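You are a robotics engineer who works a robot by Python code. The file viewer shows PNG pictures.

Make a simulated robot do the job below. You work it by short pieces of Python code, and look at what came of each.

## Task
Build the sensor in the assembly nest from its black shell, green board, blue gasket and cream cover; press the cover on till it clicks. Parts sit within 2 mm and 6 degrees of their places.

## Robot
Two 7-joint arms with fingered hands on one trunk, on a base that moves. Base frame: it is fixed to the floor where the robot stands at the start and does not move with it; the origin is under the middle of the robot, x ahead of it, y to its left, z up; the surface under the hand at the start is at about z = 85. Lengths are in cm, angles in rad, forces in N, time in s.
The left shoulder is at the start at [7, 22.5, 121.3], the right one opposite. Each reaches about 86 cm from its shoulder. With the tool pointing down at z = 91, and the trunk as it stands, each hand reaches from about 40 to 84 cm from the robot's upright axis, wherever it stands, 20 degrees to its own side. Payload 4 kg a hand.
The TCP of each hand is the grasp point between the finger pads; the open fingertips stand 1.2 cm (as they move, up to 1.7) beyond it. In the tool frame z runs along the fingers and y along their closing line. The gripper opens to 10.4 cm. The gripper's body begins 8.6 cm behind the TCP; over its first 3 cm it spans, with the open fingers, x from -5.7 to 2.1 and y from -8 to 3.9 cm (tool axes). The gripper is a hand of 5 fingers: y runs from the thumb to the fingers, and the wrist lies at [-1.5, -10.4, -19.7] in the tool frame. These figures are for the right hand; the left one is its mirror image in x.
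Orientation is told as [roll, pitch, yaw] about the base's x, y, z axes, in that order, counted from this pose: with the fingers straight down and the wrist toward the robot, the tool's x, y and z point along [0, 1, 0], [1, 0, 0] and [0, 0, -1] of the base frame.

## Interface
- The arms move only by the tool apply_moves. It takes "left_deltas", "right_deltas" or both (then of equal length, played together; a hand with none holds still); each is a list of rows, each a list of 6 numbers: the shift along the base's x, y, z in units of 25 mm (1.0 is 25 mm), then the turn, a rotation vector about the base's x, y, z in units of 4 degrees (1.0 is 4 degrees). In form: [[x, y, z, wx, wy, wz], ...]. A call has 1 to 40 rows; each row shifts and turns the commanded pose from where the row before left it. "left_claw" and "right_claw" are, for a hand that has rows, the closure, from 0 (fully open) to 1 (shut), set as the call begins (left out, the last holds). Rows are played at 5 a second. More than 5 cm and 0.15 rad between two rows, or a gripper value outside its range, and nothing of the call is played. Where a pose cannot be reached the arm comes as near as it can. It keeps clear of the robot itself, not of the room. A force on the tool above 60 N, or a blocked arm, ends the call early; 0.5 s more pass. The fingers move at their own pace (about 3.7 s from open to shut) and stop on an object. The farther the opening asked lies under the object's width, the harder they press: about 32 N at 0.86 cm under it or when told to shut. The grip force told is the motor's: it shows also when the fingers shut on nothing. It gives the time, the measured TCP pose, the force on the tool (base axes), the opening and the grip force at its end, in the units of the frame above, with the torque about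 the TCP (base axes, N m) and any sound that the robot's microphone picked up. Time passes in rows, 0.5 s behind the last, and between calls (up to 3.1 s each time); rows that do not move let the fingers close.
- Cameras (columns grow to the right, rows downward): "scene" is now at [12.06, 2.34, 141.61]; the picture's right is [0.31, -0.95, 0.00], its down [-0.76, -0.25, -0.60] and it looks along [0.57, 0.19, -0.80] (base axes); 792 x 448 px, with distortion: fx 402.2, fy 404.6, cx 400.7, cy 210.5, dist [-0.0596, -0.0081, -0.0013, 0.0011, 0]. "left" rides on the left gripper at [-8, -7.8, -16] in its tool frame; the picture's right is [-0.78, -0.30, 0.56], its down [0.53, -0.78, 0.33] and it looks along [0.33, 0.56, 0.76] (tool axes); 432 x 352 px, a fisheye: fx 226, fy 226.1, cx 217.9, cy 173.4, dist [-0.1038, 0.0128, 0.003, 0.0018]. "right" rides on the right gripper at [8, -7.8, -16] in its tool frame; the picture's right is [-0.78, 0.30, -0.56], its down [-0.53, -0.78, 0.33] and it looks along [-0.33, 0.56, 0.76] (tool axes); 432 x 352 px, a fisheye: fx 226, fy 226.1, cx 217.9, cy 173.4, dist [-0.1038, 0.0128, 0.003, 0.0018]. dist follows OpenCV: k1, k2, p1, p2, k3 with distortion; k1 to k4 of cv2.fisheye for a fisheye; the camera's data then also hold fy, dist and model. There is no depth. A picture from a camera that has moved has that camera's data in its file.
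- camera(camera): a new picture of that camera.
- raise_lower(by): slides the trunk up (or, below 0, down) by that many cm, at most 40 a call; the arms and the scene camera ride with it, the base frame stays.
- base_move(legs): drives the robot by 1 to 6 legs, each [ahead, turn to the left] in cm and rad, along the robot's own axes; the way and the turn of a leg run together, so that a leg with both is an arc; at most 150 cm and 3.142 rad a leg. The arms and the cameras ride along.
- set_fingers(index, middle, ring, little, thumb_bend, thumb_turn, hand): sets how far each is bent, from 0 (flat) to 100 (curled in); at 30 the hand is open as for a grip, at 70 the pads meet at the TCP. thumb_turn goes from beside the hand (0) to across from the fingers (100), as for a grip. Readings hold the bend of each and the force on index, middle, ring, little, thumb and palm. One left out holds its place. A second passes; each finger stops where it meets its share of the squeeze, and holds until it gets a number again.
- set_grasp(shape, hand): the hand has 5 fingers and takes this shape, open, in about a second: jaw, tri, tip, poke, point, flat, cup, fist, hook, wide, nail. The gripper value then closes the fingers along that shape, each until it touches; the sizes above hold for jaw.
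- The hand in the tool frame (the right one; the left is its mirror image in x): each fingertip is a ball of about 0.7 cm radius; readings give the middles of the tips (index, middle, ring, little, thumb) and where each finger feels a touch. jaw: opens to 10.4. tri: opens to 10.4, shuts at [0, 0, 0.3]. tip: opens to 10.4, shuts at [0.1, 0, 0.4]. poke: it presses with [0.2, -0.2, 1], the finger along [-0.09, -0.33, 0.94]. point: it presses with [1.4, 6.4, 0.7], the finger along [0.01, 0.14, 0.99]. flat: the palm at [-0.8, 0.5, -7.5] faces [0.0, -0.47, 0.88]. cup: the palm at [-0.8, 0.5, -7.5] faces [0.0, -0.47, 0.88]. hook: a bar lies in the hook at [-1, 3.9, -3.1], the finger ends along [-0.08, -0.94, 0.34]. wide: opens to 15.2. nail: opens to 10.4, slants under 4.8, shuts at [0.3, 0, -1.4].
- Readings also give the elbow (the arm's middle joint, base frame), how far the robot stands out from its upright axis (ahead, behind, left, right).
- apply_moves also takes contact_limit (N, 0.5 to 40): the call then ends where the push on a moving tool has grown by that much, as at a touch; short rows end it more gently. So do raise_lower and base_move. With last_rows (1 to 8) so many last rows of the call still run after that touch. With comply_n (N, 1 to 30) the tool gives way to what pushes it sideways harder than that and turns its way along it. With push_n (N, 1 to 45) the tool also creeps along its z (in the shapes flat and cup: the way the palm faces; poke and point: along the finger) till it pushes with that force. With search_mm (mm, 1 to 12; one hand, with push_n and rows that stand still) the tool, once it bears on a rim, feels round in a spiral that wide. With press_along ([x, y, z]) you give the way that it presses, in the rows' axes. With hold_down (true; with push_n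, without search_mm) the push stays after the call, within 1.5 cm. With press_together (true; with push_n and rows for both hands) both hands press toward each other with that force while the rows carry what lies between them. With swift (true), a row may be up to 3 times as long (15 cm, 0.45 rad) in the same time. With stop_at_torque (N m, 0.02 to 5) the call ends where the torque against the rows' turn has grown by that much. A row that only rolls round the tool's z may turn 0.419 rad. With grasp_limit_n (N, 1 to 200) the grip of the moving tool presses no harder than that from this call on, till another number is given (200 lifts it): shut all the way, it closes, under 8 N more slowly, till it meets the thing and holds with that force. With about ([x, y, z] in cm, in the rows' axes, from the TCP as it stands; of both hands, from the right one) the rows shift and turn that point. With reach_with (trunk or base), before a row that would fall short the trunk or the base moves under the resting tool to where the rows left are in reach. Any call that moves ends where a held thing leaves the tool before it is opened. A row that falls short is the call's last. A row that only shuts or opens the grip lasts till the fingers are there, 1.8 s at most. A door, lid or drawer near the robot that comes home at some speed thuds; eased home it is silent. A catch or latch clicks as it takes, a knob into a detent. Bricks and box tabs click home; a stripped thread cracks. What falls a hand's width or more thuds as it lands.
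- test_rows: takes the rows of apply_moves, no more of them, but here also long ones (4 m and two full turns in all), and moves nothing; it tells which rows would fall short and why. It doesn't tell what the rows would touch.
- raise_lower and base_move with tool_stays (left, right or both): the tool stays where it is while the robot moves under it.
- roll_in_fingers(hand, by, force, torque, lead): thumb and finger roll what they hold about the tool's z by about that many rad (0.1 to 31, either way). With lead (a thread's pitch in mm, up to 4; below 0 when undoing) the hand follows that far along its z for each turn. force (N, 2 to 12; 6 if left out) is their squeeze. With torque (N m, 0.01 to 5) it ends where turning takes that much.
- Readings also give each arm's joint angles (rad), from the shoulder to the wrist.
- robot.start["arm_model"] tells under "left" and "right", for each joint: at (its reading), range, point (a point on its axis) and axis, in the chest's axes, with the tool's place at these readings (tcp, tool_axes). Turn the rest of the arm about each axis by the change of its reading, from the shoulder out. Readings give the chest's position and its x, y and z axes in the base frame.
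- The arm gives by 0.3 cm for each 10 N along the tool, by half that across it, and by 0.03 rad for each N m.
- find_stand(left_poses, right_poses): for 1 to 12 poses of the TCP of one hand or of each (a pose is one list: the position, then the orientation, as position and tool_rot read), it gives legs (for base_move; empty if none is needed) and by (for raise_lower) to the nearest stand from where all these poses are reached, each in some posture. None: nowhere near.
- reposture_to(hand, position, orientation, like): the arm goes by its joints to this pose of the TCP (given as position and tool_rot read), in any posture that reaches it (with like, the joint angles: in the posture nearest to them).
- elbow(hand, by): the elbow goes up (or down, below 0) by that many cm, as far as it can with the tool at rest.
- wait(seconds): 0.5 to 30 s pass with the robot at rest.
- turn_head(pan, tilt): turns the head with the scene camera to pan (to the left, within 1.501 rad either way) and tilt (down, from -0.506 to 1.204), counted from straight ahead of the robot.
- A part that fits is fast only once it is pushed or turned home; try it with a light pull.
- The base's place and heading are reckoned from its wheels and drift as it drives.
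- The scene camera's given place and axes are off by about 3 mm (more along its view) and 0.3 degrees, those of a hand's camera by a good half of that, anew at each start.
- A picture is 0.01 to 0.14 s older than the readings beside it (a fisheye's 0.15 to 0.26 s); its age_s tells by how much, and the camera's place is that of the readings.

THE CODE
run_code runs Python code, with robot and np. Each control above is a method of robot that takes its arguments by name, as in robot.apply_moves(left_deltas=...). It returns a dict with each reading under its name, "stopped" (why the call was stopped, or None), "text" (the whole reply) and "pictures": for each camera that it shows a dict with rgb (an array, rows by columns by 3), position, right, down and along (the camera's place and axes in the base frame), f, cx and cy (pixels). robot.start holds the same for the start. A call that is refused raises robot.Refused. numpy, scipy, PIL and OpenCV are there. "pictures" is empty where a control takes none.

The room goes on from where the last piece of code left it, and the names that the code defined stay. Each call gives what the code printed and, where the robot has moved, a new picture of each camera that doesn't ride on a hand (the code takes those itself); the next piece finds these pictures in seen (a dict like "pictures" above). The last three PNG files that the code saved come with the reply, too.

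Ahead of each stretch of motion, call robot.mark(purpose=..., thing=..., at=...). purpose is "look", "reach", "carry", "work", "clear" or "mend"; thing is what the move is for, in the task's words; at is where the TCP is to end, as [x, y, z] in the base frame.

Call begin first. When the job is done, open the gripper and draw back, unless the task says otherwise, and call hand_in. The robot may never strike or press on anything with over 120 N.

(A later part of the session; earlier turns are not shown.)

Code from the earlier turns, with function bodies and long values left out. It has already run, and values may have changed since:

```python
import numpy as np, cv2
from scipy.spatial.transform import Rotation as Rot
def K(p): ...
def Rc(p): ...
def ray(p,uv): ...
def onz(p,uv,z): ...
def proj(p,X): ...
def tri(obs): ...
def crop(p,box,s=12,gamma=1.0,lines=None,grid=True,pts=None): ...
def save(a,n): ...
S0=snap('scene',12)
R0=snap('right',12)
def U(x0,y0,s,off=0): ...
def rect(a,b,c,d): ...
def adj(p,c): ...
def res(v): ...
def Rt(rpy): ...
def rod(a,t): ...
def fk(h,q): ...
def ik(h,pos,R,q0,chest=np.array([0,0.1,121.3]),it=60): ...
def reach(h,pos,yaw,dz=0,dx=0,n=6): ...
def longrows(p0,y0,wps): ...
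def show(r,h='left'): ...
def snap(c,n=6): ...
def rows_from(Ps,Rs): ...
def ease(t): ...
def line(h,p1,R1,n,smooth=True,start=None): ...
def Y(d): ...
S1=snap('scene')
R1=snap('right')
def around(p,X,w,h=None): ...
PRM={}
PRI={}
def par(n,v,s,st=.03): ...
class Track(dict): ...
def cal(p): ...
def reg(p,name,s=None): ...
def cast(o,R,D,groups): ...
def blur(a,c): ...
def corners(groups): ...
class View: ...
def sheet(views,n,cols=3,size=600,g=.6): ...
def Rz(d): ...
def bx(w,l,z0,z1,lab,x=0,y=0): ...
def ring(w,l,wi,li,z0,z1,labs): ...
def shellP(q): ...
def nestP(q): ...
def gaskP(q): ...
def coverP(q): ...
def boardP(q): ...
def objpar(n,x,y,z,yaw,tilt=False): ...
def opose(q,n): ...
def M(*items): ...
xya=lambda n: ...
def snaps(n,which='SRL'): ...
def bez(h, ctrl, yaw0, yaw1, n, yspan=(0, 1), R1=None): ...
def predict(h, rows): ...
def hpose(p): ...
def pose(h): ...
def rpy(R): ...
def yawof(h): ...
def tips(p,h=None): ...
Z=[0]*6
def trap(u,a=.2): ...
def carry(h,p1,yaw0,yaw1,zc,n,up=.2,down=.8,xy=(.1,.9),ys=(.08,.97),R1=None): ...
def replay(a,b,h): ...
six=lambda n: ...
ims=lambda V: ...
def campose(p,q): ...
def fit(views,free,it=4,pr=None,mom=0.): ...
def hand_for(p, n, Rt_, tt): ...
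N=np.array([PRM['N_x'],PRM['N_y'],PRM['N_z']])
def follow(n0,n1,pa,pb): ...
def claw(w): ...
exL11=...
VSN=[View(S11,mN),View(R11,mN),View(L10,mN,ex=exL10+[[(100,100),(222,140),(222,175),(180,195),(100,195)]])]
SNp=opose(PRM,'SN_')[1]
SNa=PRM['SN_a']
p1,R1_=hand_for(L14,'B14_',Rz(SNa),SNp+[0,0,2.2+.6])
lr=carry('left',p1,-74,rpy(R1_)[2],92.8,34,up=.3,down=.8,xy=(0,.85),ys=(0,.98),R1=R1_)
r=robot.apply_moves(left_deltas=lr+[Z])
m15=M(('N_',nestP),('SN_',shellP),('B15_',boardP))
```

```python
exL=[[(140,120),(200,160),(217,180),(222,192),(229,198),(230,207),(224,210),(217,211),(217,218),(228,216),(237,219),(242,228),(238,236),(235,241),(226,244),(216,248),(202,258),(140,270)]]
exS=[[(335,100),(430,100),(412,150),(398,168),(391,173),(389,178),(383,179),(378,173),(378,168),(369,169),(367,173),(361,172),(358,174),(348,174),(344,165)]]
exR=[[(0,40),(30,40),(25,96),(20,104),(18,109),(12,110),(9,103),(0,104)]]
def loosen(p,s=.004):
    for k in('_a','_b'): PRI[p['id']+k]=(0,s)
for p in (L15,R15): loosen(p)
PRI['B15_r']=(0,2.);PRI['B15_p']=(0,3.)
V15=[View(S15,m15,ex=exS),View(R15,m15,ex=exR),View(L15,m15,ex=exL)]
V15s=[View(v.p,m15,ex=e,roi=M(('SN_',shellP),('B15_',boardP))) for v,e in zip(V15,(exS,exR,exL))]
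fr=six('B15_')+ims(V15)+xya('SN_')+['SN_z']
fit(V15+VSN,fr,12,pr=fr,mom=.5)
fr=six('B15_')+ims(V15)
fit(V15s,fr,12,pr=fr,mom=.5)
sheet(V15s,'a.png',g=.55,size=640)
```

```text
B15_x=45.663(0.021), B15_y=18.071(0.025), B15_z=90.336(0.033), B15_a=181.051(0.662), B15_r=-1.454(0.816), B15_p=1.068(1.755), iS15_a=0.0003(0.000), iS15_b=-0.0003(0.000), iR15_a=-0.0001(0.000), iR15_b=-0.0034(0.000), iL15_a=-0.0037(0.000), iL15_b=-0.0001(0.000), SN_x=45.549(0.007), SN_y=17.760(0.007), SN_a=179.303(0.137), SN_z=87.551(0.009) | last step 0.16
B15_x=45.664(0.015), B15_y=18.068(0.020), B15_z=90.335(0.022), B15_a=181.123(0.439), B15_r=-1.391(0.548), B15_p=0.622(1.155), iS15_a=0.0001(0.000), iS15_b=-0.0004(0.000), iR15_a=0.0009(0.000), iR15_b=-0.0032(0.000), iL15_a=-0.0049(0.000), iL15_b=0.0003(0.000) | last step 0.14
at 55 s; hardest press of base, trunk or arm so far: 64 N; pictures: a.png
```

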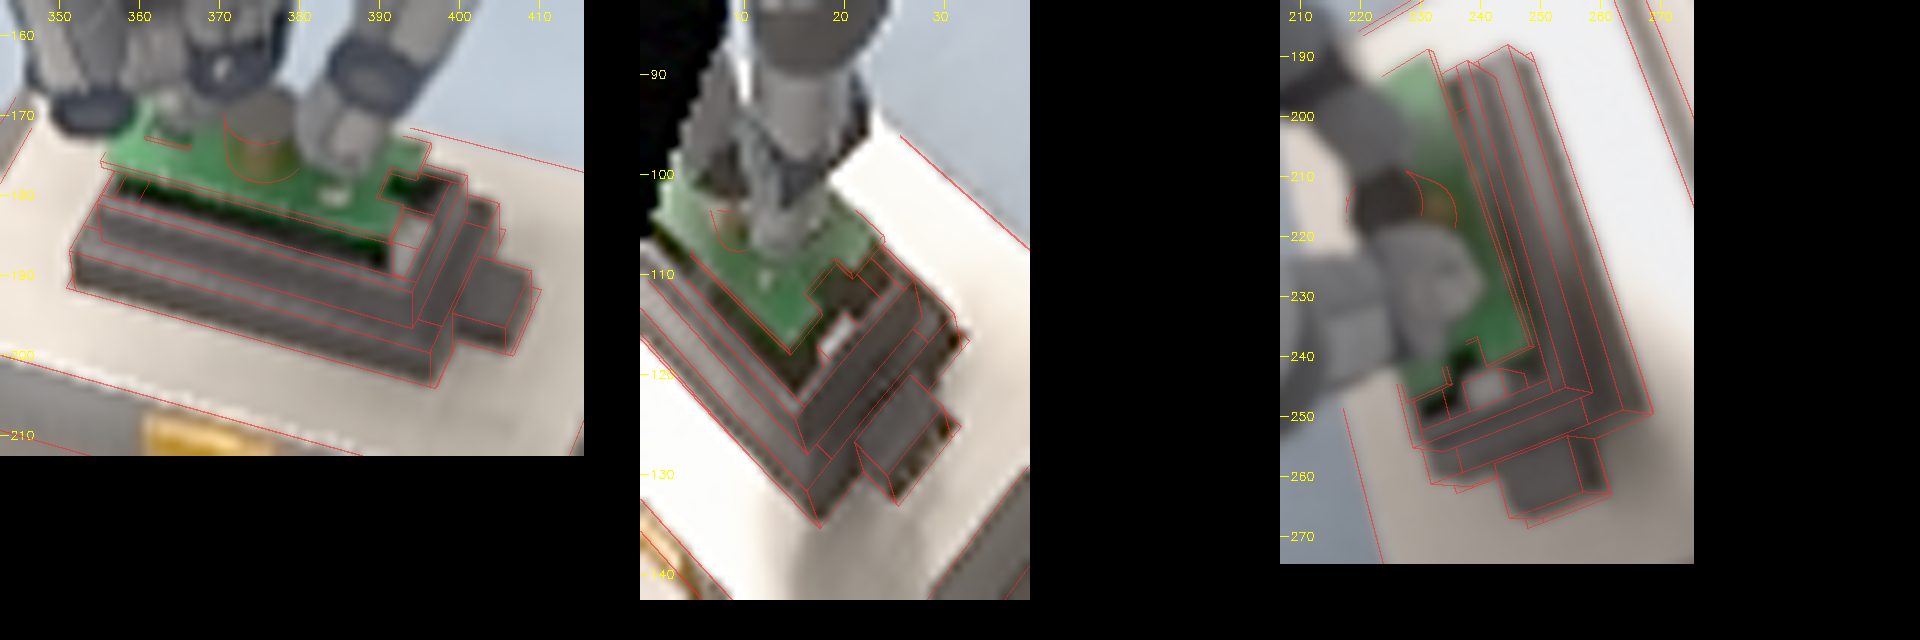

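```python
SNp=opose(PRM,'SN_')[1]; SNa=PRM['SN_a']
p1,R1_=hand_for(L15,'B15_',Rz(SNa+.3)@Rot.from_euler('xy',[-.7,.4],degrees=True).as_matrix(),SNp+[0,0,2.2+.15]); print(p1,rpy(R1_))
r=robot.apply_moves(left_deltas=line('left',p1,R1_,3)+[Z]); show(r)
snaps(16); print(hpose(L16)[0],rpy(hpose(L16)[1]))
follow('B15_','B16_',L15,L16); PRI['B16_r']=(PRM['B16_r'],1.5);PRI['B16_p']=(PRM['B16_p'],2.)
m16=M(('N_',nestP),('SN_',shellP),('B16_',boardP))
sh=lambda ex,d:[np.array(e)+d for e in ex]
for p,q in ((L16,L15),(R16,R15)):
    loosen(p)
    for k in('_a','_b'): PRM[p['id']+k]=PRM[q['id']+k]
V16=[View(p,m16,ex=e,roi=M(('SN_',shellP),('B16_',boardP))) for p,e in zip((S16,R16,L16),(sh(exS,[2,3]),sh(exR,[3,3]),exL))]
fr=six('B16_')+ims(V16); fit(V16,fr,14,pr=fr,mom=.5); print(SNp,SNa)
sheet(V16,'a.png',g=.55,size=640)
```

```text
[45.725 17.857 91.502] [ 0.127 -1.62  91.997]
t 55.9 stop: None
   position [45.51, 17.49, 91.48]
   tool_rot [0.009, -0.028, 1.614]
   ft_force [-0.7, -0.5, -0.2]
   torque [-0.02, 0.03, 0.0]
   gripper_width 0.71
   gripper_force 3.3
   finger forces [3.1, 0.1, 0.0, 0.0, 3.1, 0.0]
   fingertips [[-0.1, 1.21, 0.4], [0.91, -0.26, -5.38], [2.5, -0.58, -6.17], [3.69, -0.72, -6.65], [0.05, -1.39, 0.23]]
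   joint angles [2.068, 0.34, -2.176, 1.878, 1.794, -1.721, 2.923]
  + left_touch [[0.09, 0.67, 0.37], None, None, None, [0.16, -0.57, 0.36]]
  + left joints allow a turn about the tool's z of [2.269, -0.349]
  + hardest press of base, trunk or arm so far 64 N
  + stops so far 1
   chest [0.02, 0.0, 111.36]
[45.551 17.572 91.473] [ 0.35  -1.671 92.423]
expected [45.37  17.475 89.872] [  -0.742    0.175 -179.965]
B16_x=45.509(0.030), B16_y=17.737(0.043), B16_z=89.876(0.041), B16_a=178.853(0.786), B16_r=-0.203(0.924), B16_p=0.490(1.525), iS16_a=0.0000(0.000), iS16_b=-0.0005(0.000), iR16_a=0.0007(0.001), iR16_b=-0.0044(0.000), iL16_a=0.0099(0.000), iL16_b=0.0019(0.000) | last step 0.27
[45.549 17.76  87.551] 179.30346377521772
at 56 s; hardest press of base, trunk or arm so far: 64 N; pictures: scene, a.png
```

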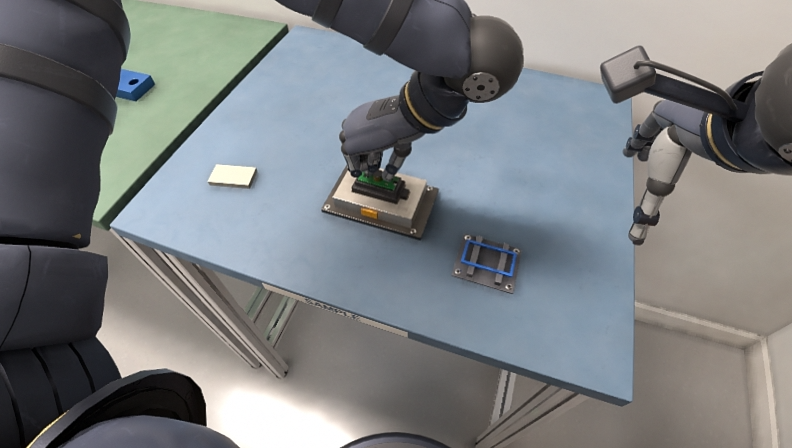

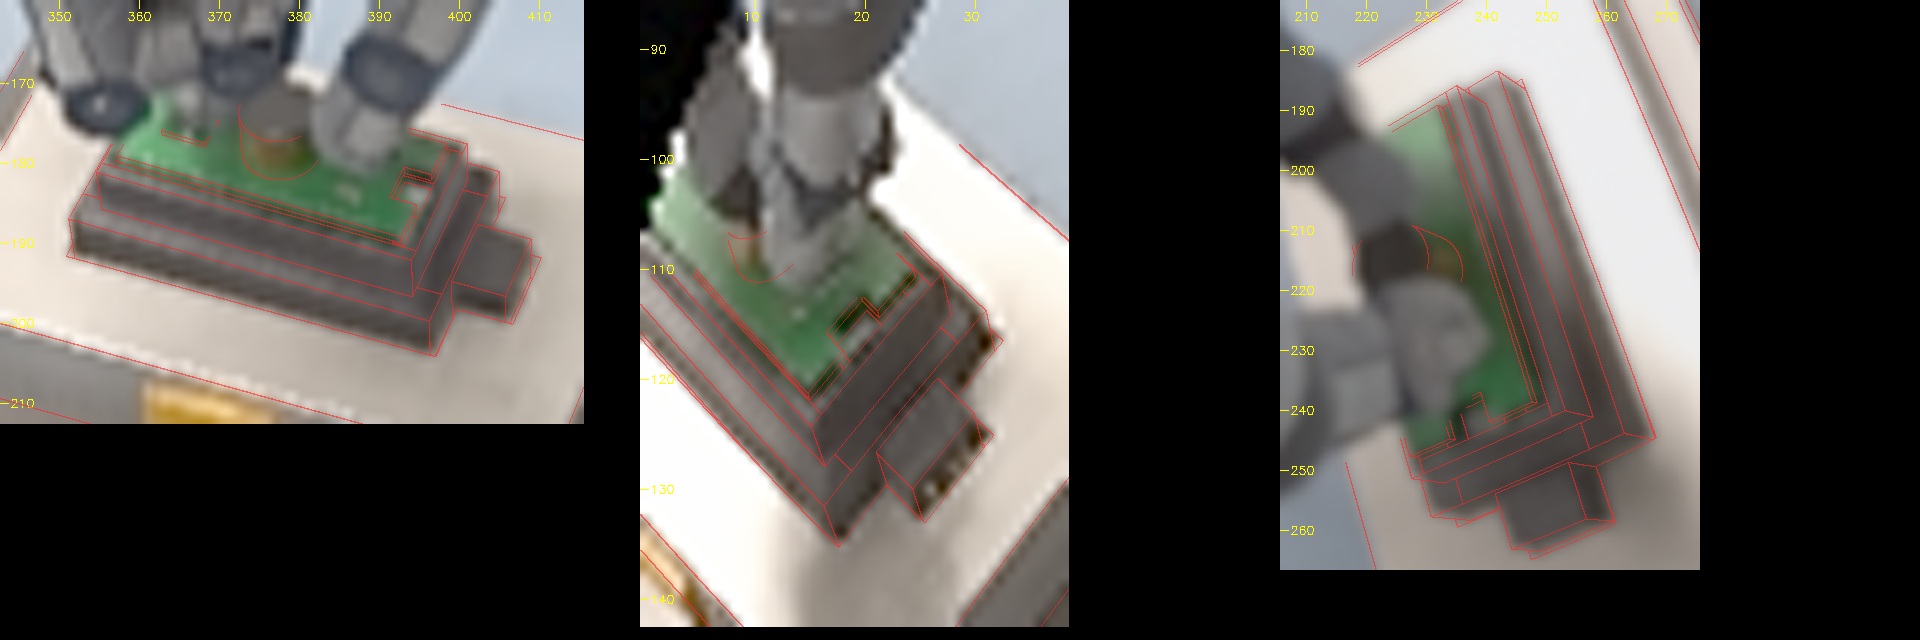

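```python
lr=[[.03/2.5,.025/2.5,-.08/2.5,0,0,0]]+[[0,0,-.15/2.5,0,0,0]]*6+[[0,0,-.08/2.5,0,0,0]]*3
r=robot.apply_moves(left_deltas=lr,contact_limit=2); show(r)
snaps(17); print(hpose(L17)[0],rpy(hpose(L17)[1]))
objpar('B17_',SNp[0],SNp[1],max(88.76,89.876+hpose(L17)[0][2]-hpose(L16)[0][2]),SNa,tilt=True)
m17=M(('N_',nestP),('SN_',shellP),('B17_',boardP))
for p in (L17,R17): loosen(p,.008)
V17=[View(p,m17,ex=e,roi=M(('SN_',shellP),('B17_',boardP))) for p,e in zip((S17,R17,L17),(sh(exS,[2,8]),sh(exR,[5,6]),exL))]
fit(V17,ims(V17),10,pr=ims(V17),mom=.5)
fr=six('B17_')+ims(V17); fit(V17,fr,12,pr=fr,mom=.5); print(SNp,SNa)
sheet(V17,'a.png',g=.55,size=640)
save(np.hstack([crop(p,around(p,N+[0,0,1.5],w),s_,.55) for p,w,s_ in ((S17,66,10),(R17,66,10),(L17,110,6))]),'c.png')
```

```text
t 58.2 stop: None
   position [45.57, 17.65, 90.33]
   tool_rot [0.009, -0.029, 1.614]
   ft_force [0.5, 0.2, -1.2]
   torque [-0.01, 0.03, -0.01]
   gripper_width 0.71
   gripper_force 2.9
   finger forces [3.1, 0.0, 0.0, 0.0, 3.1, 0.1]
   fingertips [[-0.1, 1.21, 0.4], [0.91, -0.26, -5.38], [2.5, -0.58, -6.17], [3.69, -0.72, -6.65], [0.05, -1.39, 0.23]]
   joint angles [2.044, 0.337, -2.187, 1.878, 1.775, -1.705, 2.936]
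  + left_touch [[0.0, 0.68, 0.42], None, None, None, [0.12, -0.63, 0.31]]
  + left joints allow a turn about the tool's z of [2.269, -0.349]
  + hardest press of base, trunk or arm so far 64 N
  + stops so far 1
   chest [0.02, 0.01, 111.36]
[45.667 17.848 90.208] [ 0.289 -1.695 92.504]
iS17_a=-0.0001(0.000), iS17_b=-0.0004(0.000), iR17_a=0.0002(0.001), iR17_b=-0.0033(0.000), iL17_a=-0.0044(0.000), iL17_b=0.0000(0.000) | last step 0.11
B17_x=45.540(0.081), B17_y=17.828(0.079), B17_z=88.603(0.033), B17_a=179.130(4.622), B17_r=0.606(1.517), B17_p=0.034(2.153), iS17_a=-0.0001(0.000), iS17_b=-0.0004(0.000), iR17_a=0.0001(0.001), iR17_b=-0.0033(0.001), iL17_a=-0.0046(0.000), iL17_b=0.0002(0.000) | last step 1.12
[45.549 17.76  87.551] 179.30346377521772
at 58 s; hardest press of base, trunk or arm so far: 64 N; pictures: scene, a.png, c.png
```

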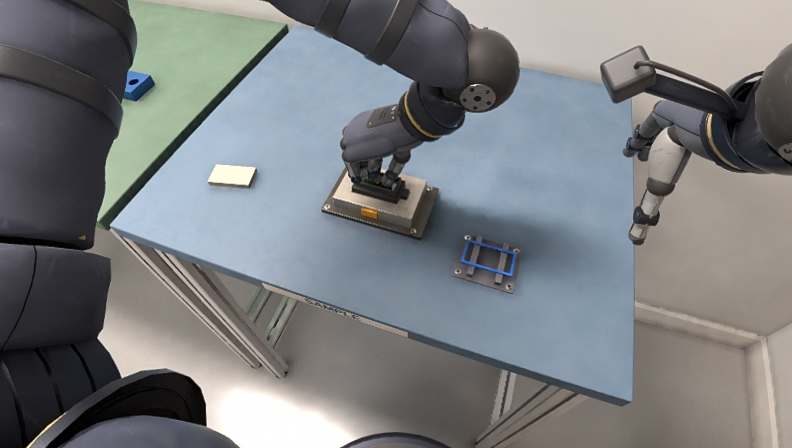

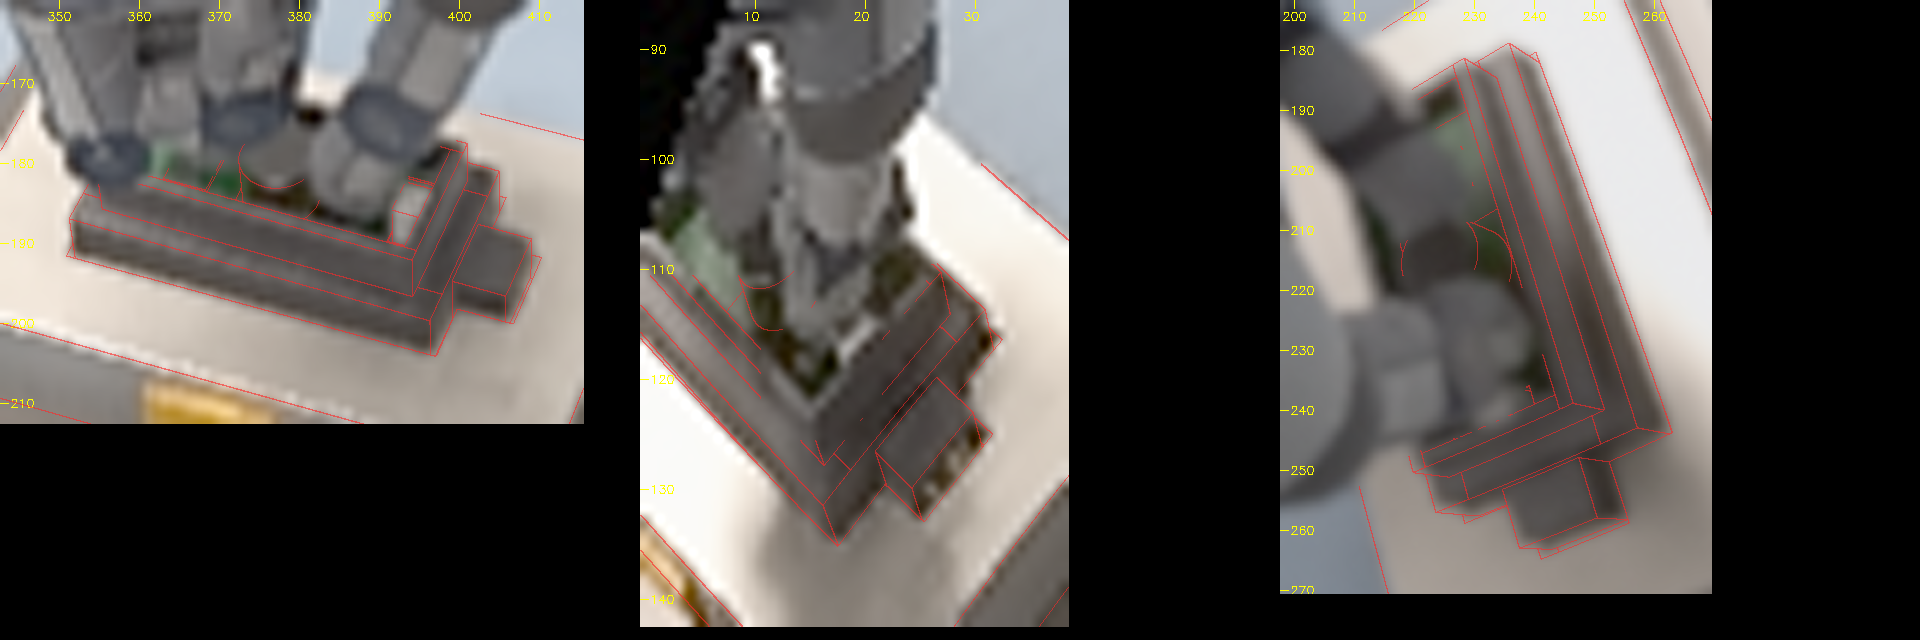

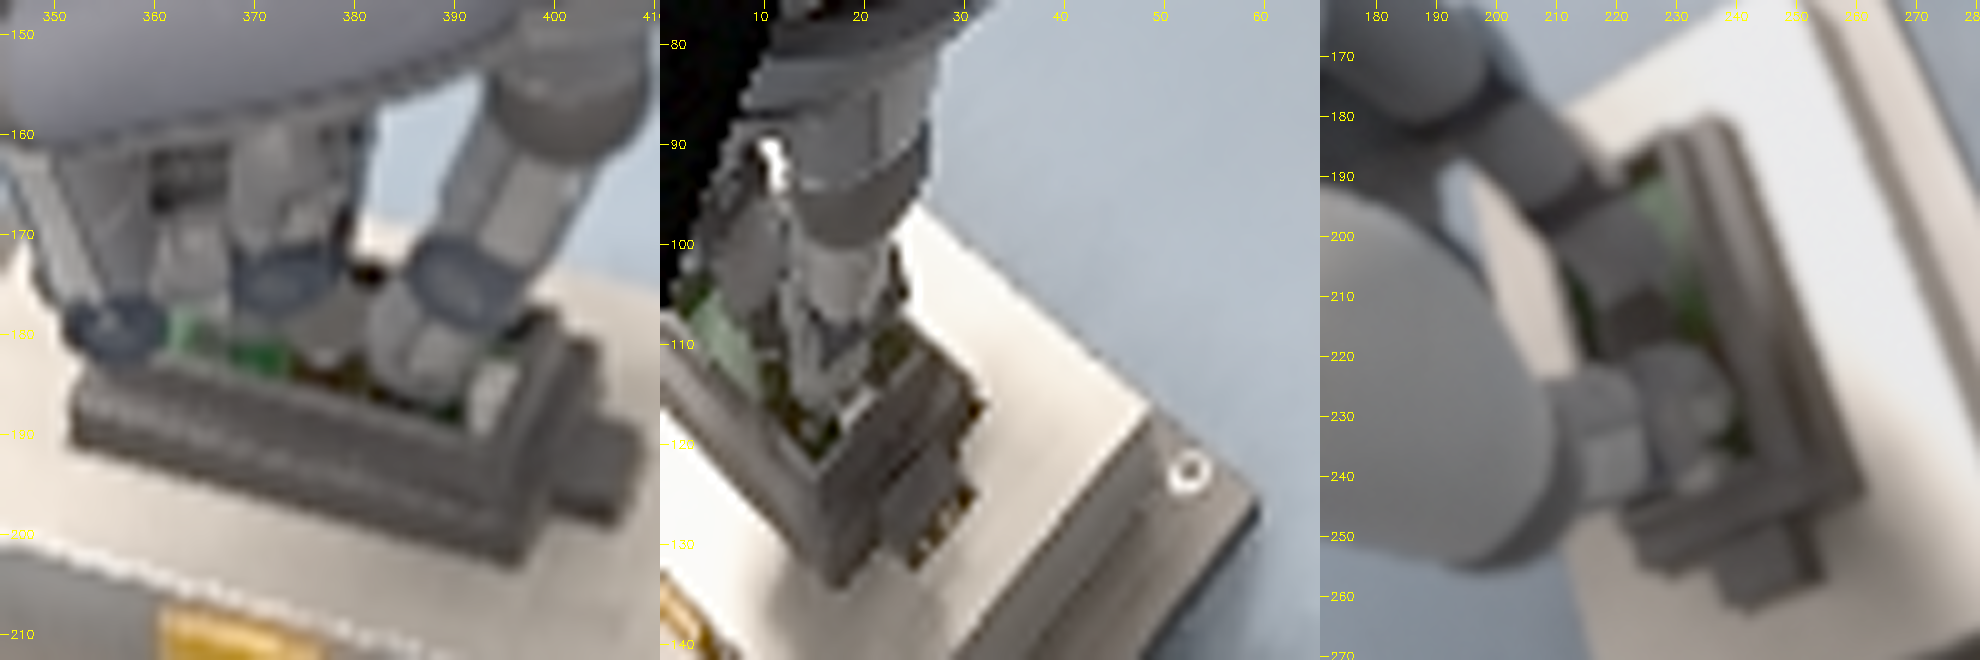

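```python
r=robot.apply_moves(left_deltas=[[0,0,-.07/2.5,0,0,0]]*6,contact_limit=2); show(r)
snaps(18); print(hpose(L18)[0],rpy(hpose(L18)[1]))
save(np.hstack([crop(p,around(p,N+[0,0,1.5],w),s_,.55) for p,w,s_ in ((S18,66,10),(R18,66,10),(L18,110,6))]),'c.png')
```

```text
t 59.8 stop: stopped in row 5 (left hand): the force on the tool changed by as much as was asked; the commanded pose now lies on the row's line, as far along as the tool got
   position [45.57, 17.58, 90.08]
   tool_rot [0.009, -0.028, 1.614]
   ft_force [-0.2, 0.6, 1.2]
   torque [-0.01, -0.01, -0.01]
   gripper_width 0.7
   gripper_force 2.7
   finger forces [3.3, 0.1, 0.0, 0.0, 3.9, 0.0]
   fingertips [[-0.13, 1.35, 0.43], [0.91, -0.26, -5.38], [2.5, -0.58, -6.17], [3.69, -0.72, -6.65], [-0.02, -1.26, 0.29]]
   joint angles [2.04, 0.335, -2.187, 1.874, 1.773, -1.703, 2.937]
  + left_touch [[0.04, 0.83, 0.34], None, None, None, [0.0, -0.71, 0.4]]
  + left joints allow a turn about the tool's z of [2.269, -0.349]
  + hardest press of base, trunk or arm so far 64 N
  + stops so far 1
  + stopped in row 5 (left hand) the force on the tool changed by as much as was asked; the commanded pose now lies on the row's line, as far along as the tool got
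   chest [0.0, 0.01, 111.36]
[45.694 17.682 90.151] [ 0.266 -1.67  92.429]
at 60 s; hardest press of base, trunk or arm so far: 64 N; pictures: scene, c.png
```

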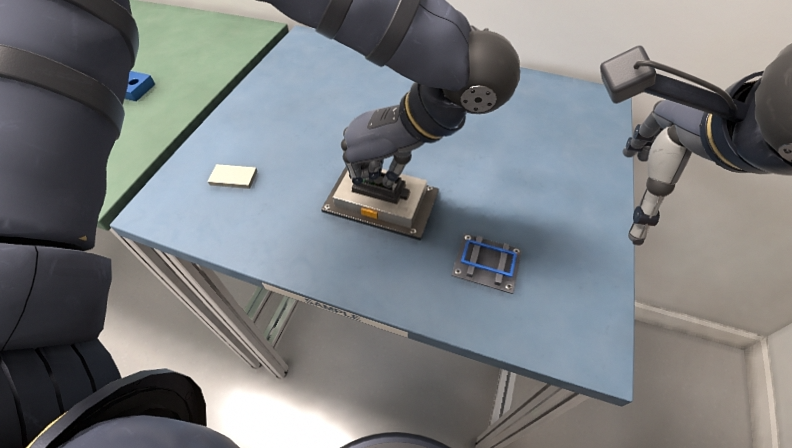

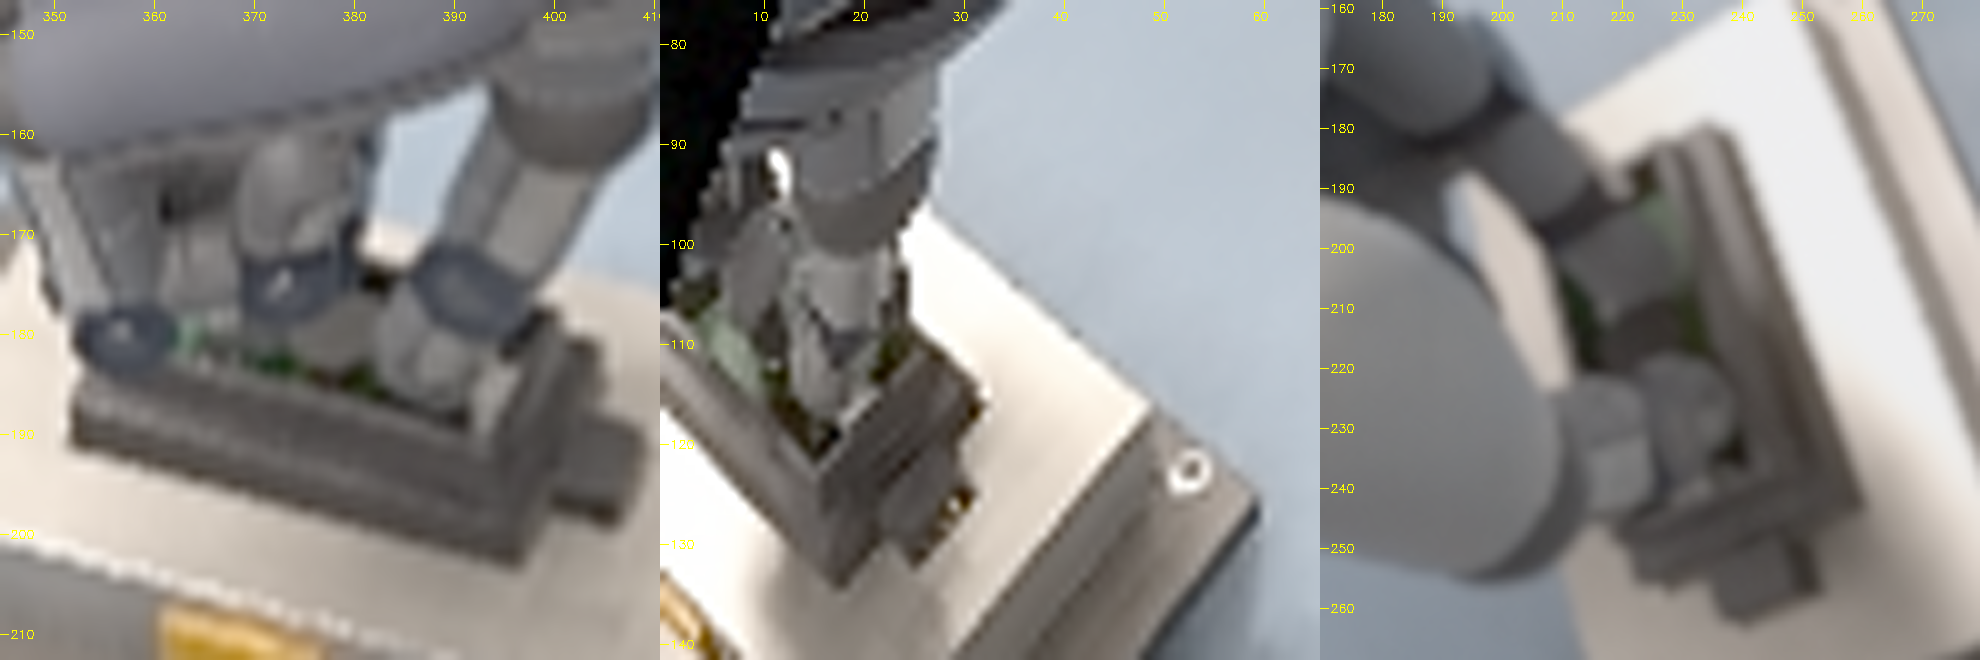

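```python
robot.mark(purpose='clear',thing='green board',at=[45.6,17.9,93.7])
r=robot.apply_moves(left_deltas=[[0,.06/2.5,.03/2.5,0,0,0],[0,.06/2.5,.03/2.5,0,0,0],Z]+[[0,0,d/2.5,0,0,0] for d in(.2,.5,.9,1.1,.8)],left_claw=claw(1.5)); show(r)
snaps(19); print(hpose(L19)[0],rpy(hpose(L19)[1]))
save(np.hstack([crop(p,around(p,N+[0,0,1.5],w),s_,.55) for p,w,s_ in ((S19,66,10),(R19,66,10),(L19,110,6))]),'c.png')
objpar('BN_',SNp[0],SNp[1],88.45,SNa,tilt=True); PRM['sf']=.8; PRM['sle']=.79
m19=M(('N_',nestP),('SN_',shellP),('BN_',boardP))
sheet([View(p,m19,roi=M(('SN_',shellP))) for p in (S19,R19,L19)],'a.png',g=.55,size=640)
```

```text
t 62.7 stop: None
   position [45.53, 17.72, 93.71]
   tool_rot [0.005, -0.026, 1.612]
   ft_force [-0.1, -0.2, 0.9]
   torque [0.0, 0.0, 0.01]
   gripper_width 1.71
   gripper_force 0.2
   finger forces [0.0, 0.0, 0.0, 0.1, 0.1, 0.0]
   fingertips [[-0.1, 1.47, 0.47], [0.82, -0.33, -4.8], [2.49, -0.51, -5.71], [3.67, -0.85, -6.21], [-0.05, -1.46, 0.29]]
   joint angles [2.105, 0.36, -2.149, 1.878, 1.819, -1.761, 2.899]
  + left joints allow a turn about the tool's z of [5.76, -0.524]
  + hardest press of base, trunk or arm so far 64 N
  + stops so far 1
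   chest [0.01, 0.02, 111.36]
[45.665 17.811 93.79 ] [ 0.276 -1.723 92.468]
at 63 s; hardest press of base, trunk or arm so far: 64 N; pictures: scene, c.png, a.png
```

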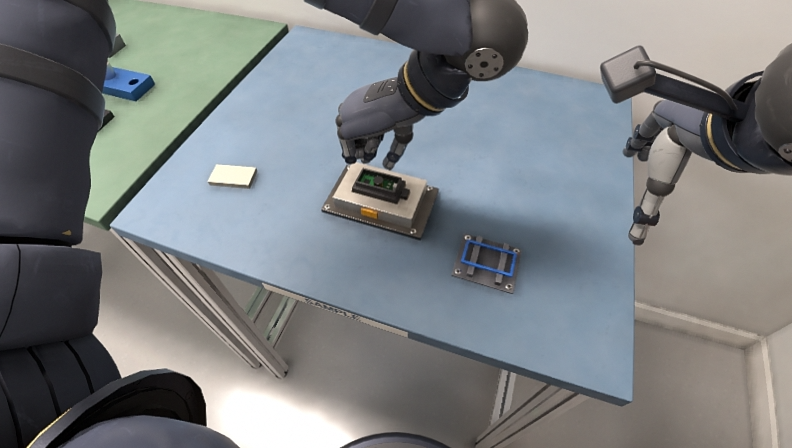

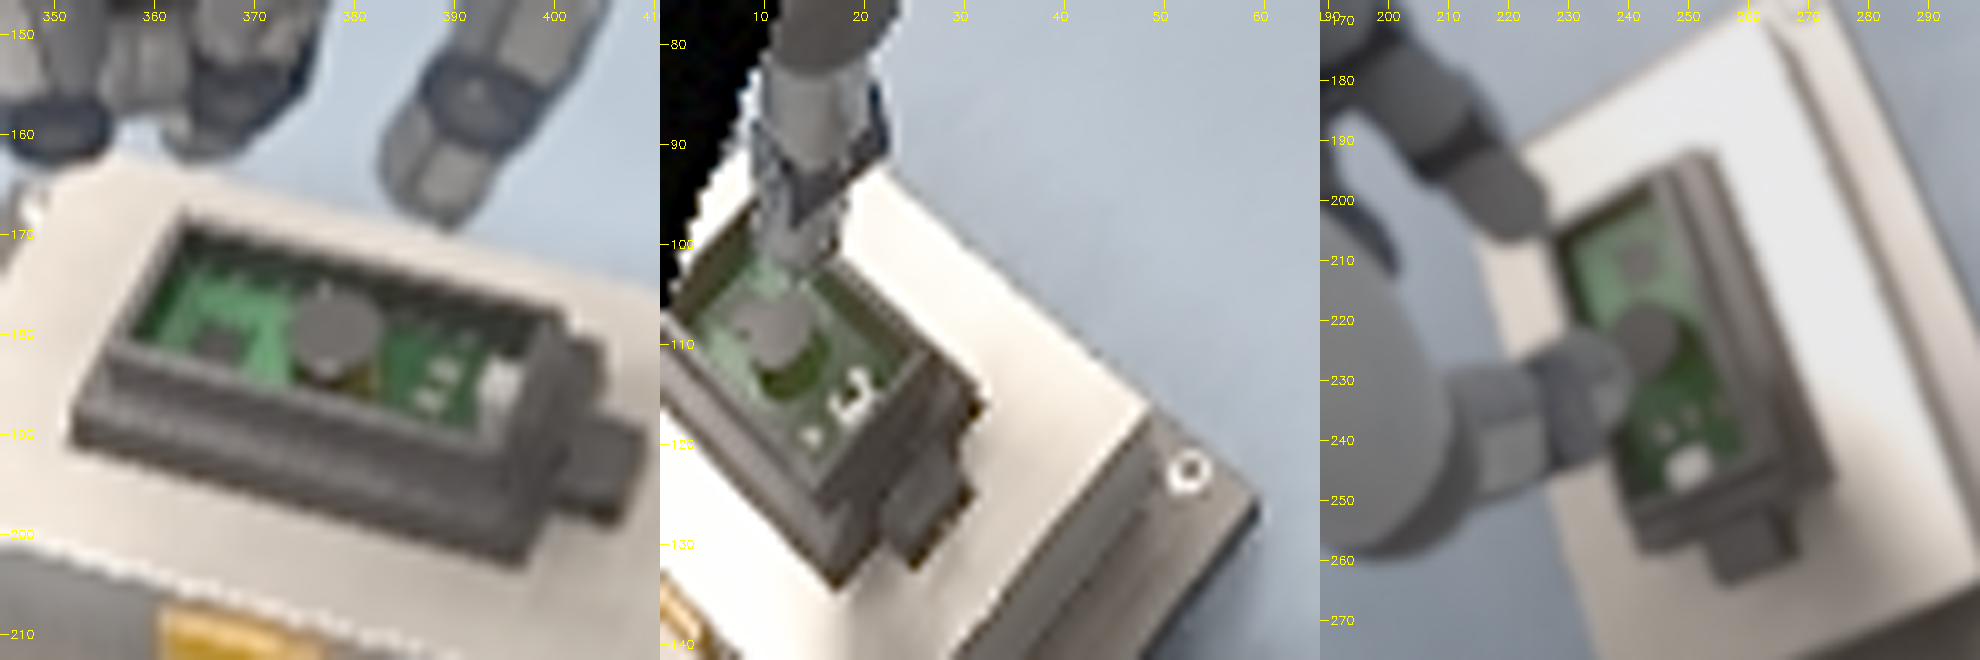

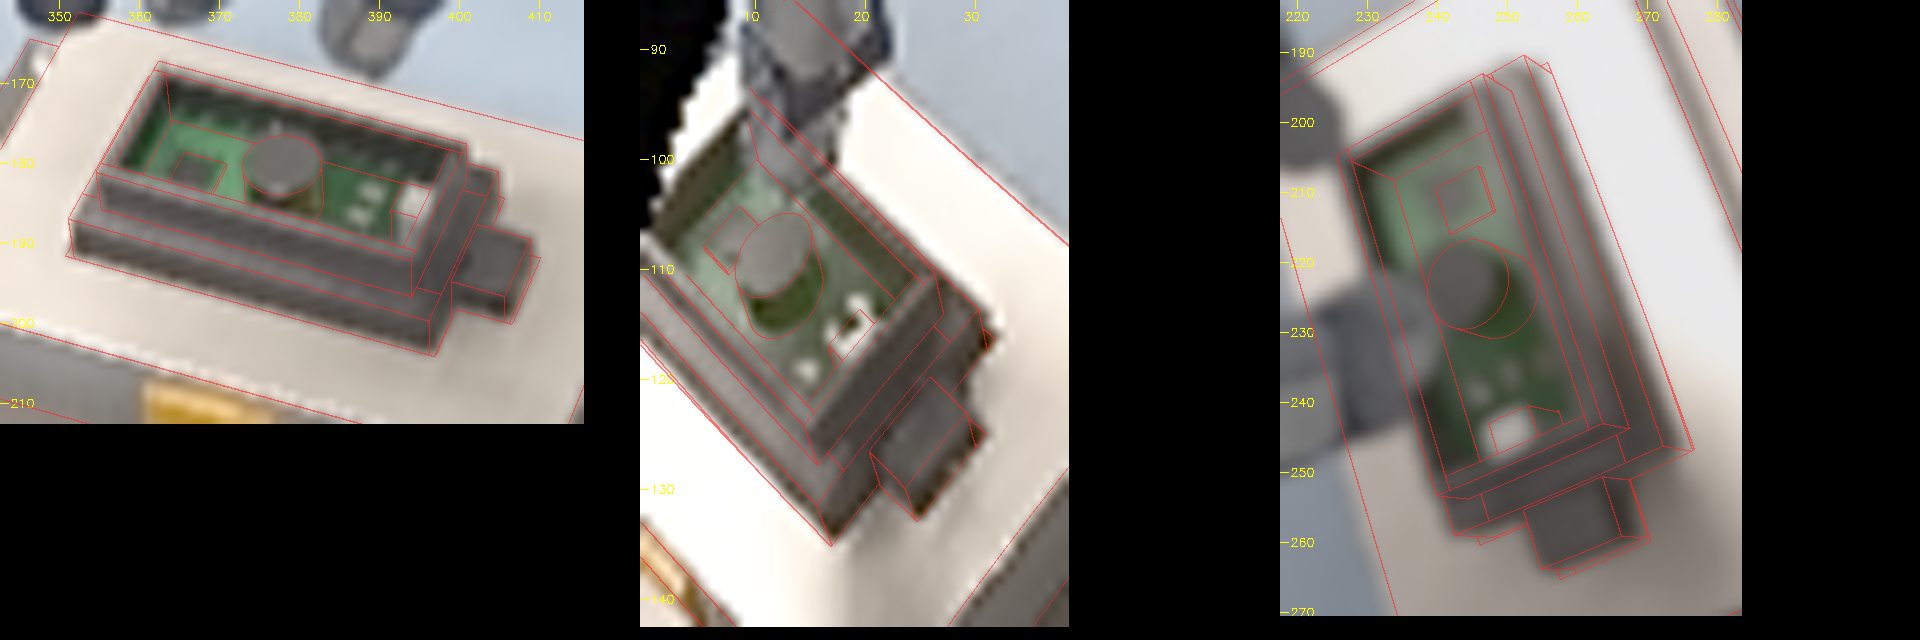

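```python
for p in (L19,R19): loosen(p,.008)
V19=[View(S19,m19,ex=sh(exS,[-1,-8])),View(R19,m19,ex=sh(exR,[-1,-6])),View(L19,m19,ex=[exL11[0],(219,199,11),[(140,120),(200,160),(222,190),(205,205),(140,200)]])]
fr=six('BN_')+ims(V19)+xya('SN_')+['SN_z']; fit(V19,fr,14,pr=fr,mom=.5)
for k,v_,s_ in [('tx',40.5,.5),('ty',.85,.5),('ta',0,3),('tW',6.9,.5),('tL',7.9,.5),('tH',.4,.3),('rH',1.05,.3),('rY',1.8,.3),('rW',.7,.2),('rL',6.1,.5)]: par(k,v_,s_,.04 if k!='ta' else .6)
def mG(q): return [(Rz(q['ta']),np.array([q['tx'],q['ty'],q['zt']]),[bx(q['tW'],q['tL'],0,q['tH'],50)]+[bx(q['rL'],q['rW'],0.01,q['rH'],51+i,y=s*q['rY']) for i,s in enumerate((-1,1))]),(*opose(q,'G_'),gaskP(q))]
for p in (L5,L3,R1,R0,R3,R5): loosen(p,.004)
VG2=[View(p,mG) for p in (S0,S19,R0,R19,R1,L5)]
fr=['tx','ty','ta','tW','tL','tH','rH','rY','rW','rL','gW','gL','gT','gH','G_z']+xya('G_'); fit(VG2,fr,25,pr=fr,mom=.6)
sheet(VG2,'a.png',g=.7)
Gp=opose(PRM,'G_')[1]
lr=bez('left',[[45,25,96],[44,44,96]],92.4,13,18)
rr=[Z]*3+bez('right',[[43,-2,98],[Gp[0],Gp[1],93],[Gp[0],Gp[1],88.8]],0,0,15)
print(predict('left',lr)[::3]); print(predict('right',rr)[::2])
print(robot.test_rows(left_deltas=lr+[Z]*7,right_deltas=rr+longrows([Gp[0],Gp[1],88.8],0,[([Gp[0],Gp[1],86.6],0,1),([Gp[0],Gp[1],92],0,1),([45.5,17.8,92],0,4),([45.5,17.8,89.2],0,1)]))['text'])
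```

```text
BN_x=45.486(0.052), BN_y=17.643(0.046), BN_z=88.678(0.064), BN_a=179.690(1.848), BN_r=0.794(1.398), BN_p=0.833(2.557), iS19_a=0.0001(0.000), iS19_b=0.0001(0.000), iR19_a=-0.0006(0.000), iR19_b=-0.0032(0.000), iL19_a=-0.0018(0.000), iL19_b=0.0033(0.000), SN_x=45.499(0.011), SN_y=17.647(0.012), SN_a=180.793(0.173), SN_z=87.612(0.016) | last step 0.22
tx=40.567(0.013), ty=0.776(0.008), ta=0.067(0.142), tW=6.696(0.021), tL=8.044(0.042), tH=0.258(0.036), rH=1.118(0.031), rY=1.763(0.007), rW=0.767(0.011), rL=5.895(0.035), gW=3.648(0.012), gL=6.640(0.013), gT=0.404(0.008), gH=0.363(0.024), G_z=86.202(0.020), G_x=40.554(0.007), G_y=0.779(0.007), G_a=0.005(0.137) | last step 0.12
[[ 34.43   33.063 126.484  -1.759   0.   ]
 [ 33.026  35.51  127.051  -1.728   0.   ]
 [ 29.237  41.174 127.164  -1.655   0.   ]
 [ 21.512  49.292 124.199  -1.529   0.   ]
 [ 11.772  54.935 115.669  -1.404   0.   ]
 [  6.941  55.42  108.266  -1.363   0.   ]]
[[ 33.077 -42.737 109.742  -1.815   0.   ]
 [ 33.077 -42.737 109.742  -1.815   0.   ]
 [ 33.986 -41.503 109.696  -1.835   0.001]
 [ 35.86  -38.485 109.422  -1.874   0.   ]
 [ 37.457 -35.046 108.691  -1.908   0.   ]
 [ 38.312 -32.339 107.491  -1.923   0.   ]
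 [ 38.546 -30.85  106.135  -1.919   0.   ]
 [ 38.463 -30.378 105.022  -1.904   0.001]
 [ 38.335 -30.37  104.405  -1.89    0.   ]]
every row is in reach
left fingertips at the last pose, as now bent (base frame): [[45.4, 44.1, 95.4], [43.4, 44.6, 100.6], [42.8, 46.2, 101.5], [42.4, 47.3, 102.0], [42.5, 43.6, 95.5]]
right fingertips at the last pose, as now bent (base frame): [[51.2, 18.3, 89.0], [51.3, 16.6, 88.9], [51.3, 14.9, 89.3], [51.1, 13.4, 91.2], [39.5, 17.7, 89.1]]
at 63 s; hardest press of base, trunk or arm so far: 64 N; pictures: scene, a.png
```

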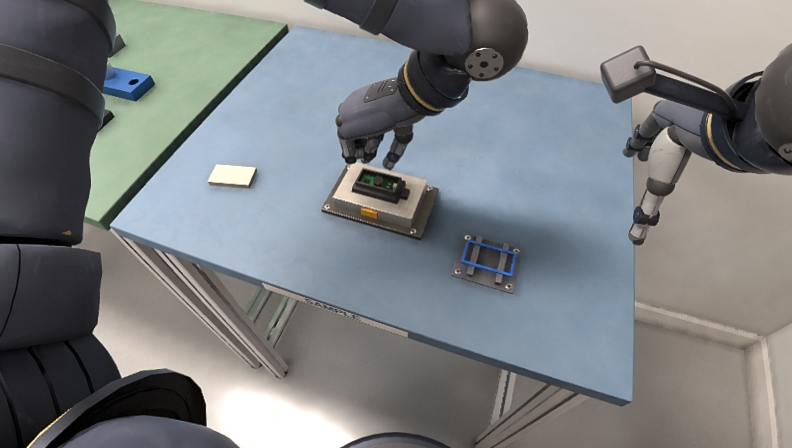

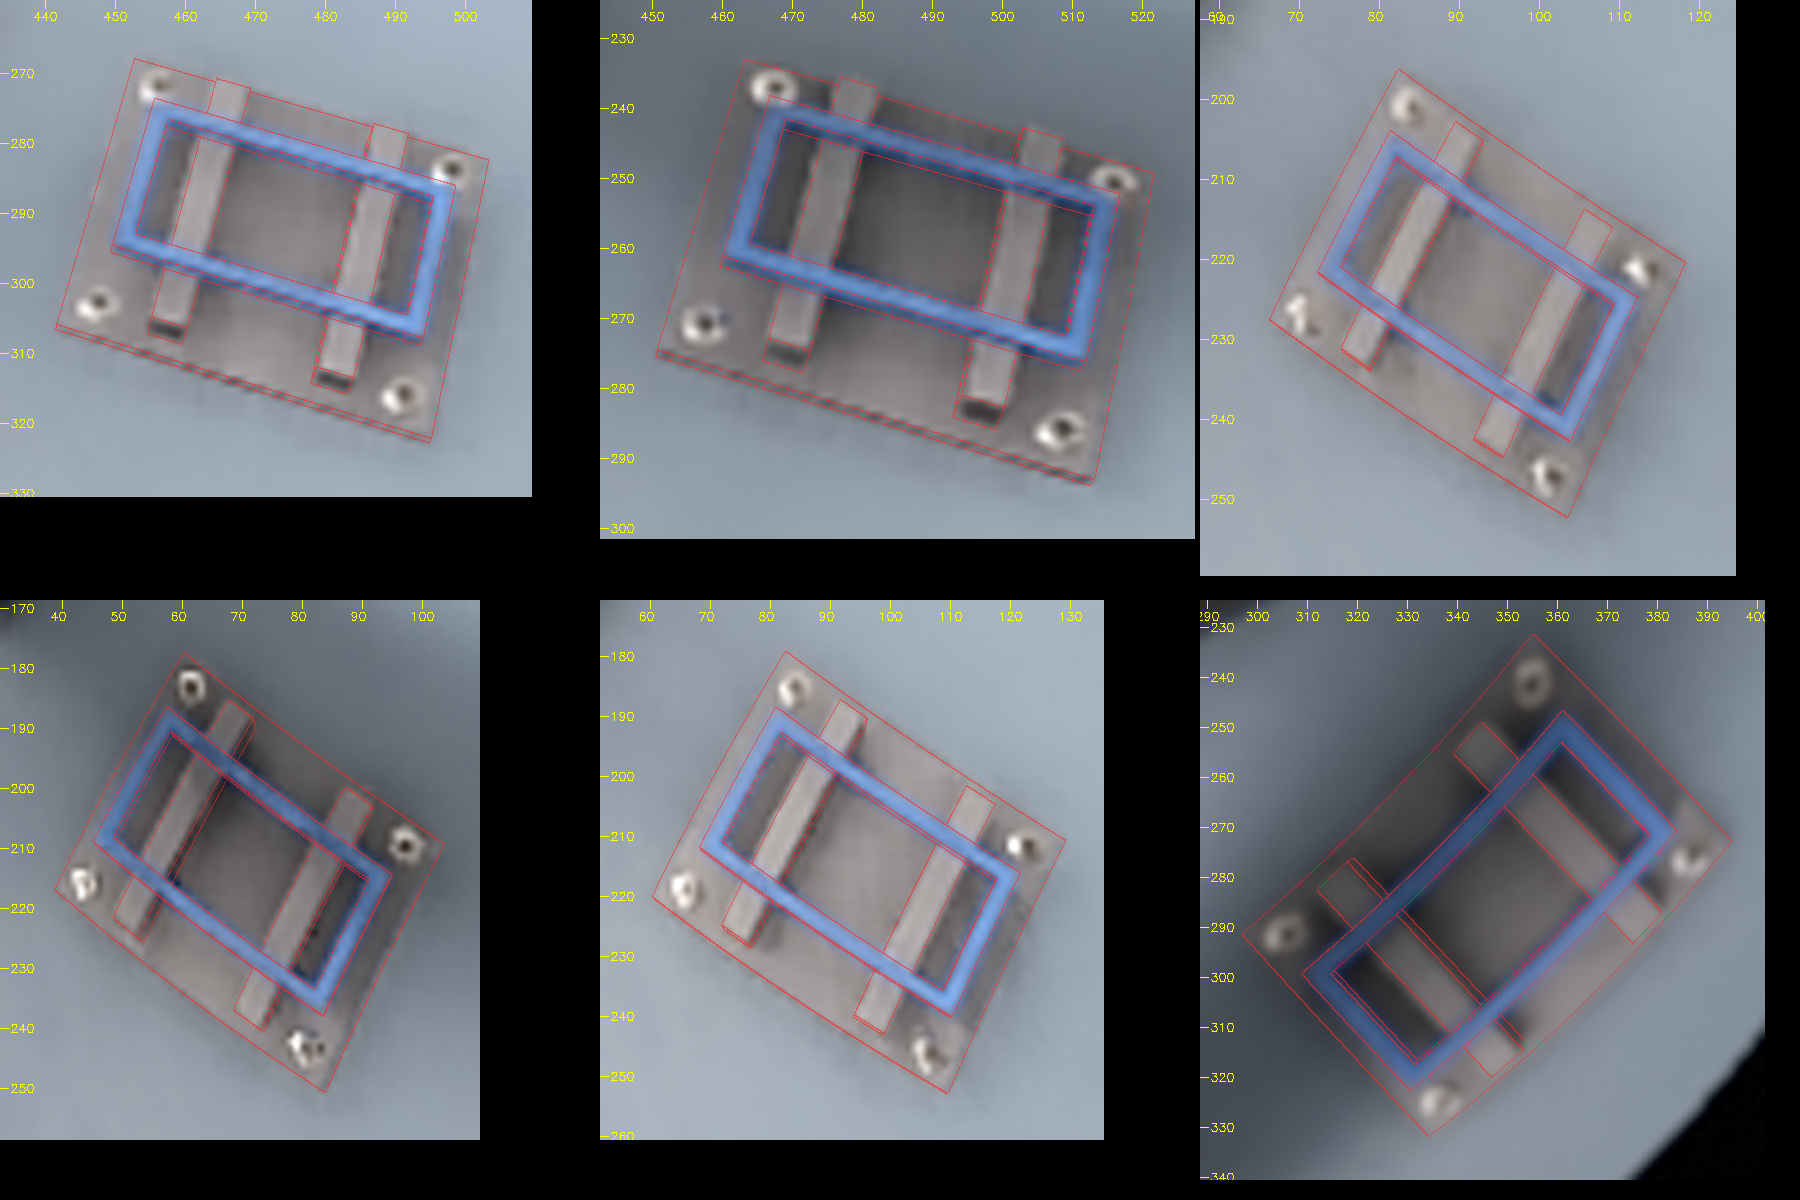

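```python
def floormap(p,z=0):
    ys=np.linspace(140,-20,480); xs=np.linspace(60,-40,300); Yg,Xg=np.meshgrid(ys,xs); X=np.c_[Xg.ravel(),Yg.ravel(),np.full(Xg.size,z)]
    u=proj(cal(p),X).astype(np.float32); a=cv2.remap(p['rgb'].astype(np.uint8),u[:,0].reshape(Xg.shape),u[:,1].reshape(Xg.shape),cv2.INTER_LINEAR)
    for x,y in((7,55),(23,50)): cv2.circle(a,(int((140-y)*3),int((60-x)*3)),24,(255,0,0),1)
    return a
save(np.vstack([np.hstack([floormap(p) for p in (S0,S1,S11)]),np.hstack([floormap(p) for p in (S19,L10,L19)])]),'a.png')
save(np.hstack([crop(p,(0,0,432,352),2,.8,grid=False) for p in (L10,L19)]),'b.png')
```

```text
at 63 s; hardest press of base, trunk or arm so far: 64 N; pictures: a.png, b.png
```

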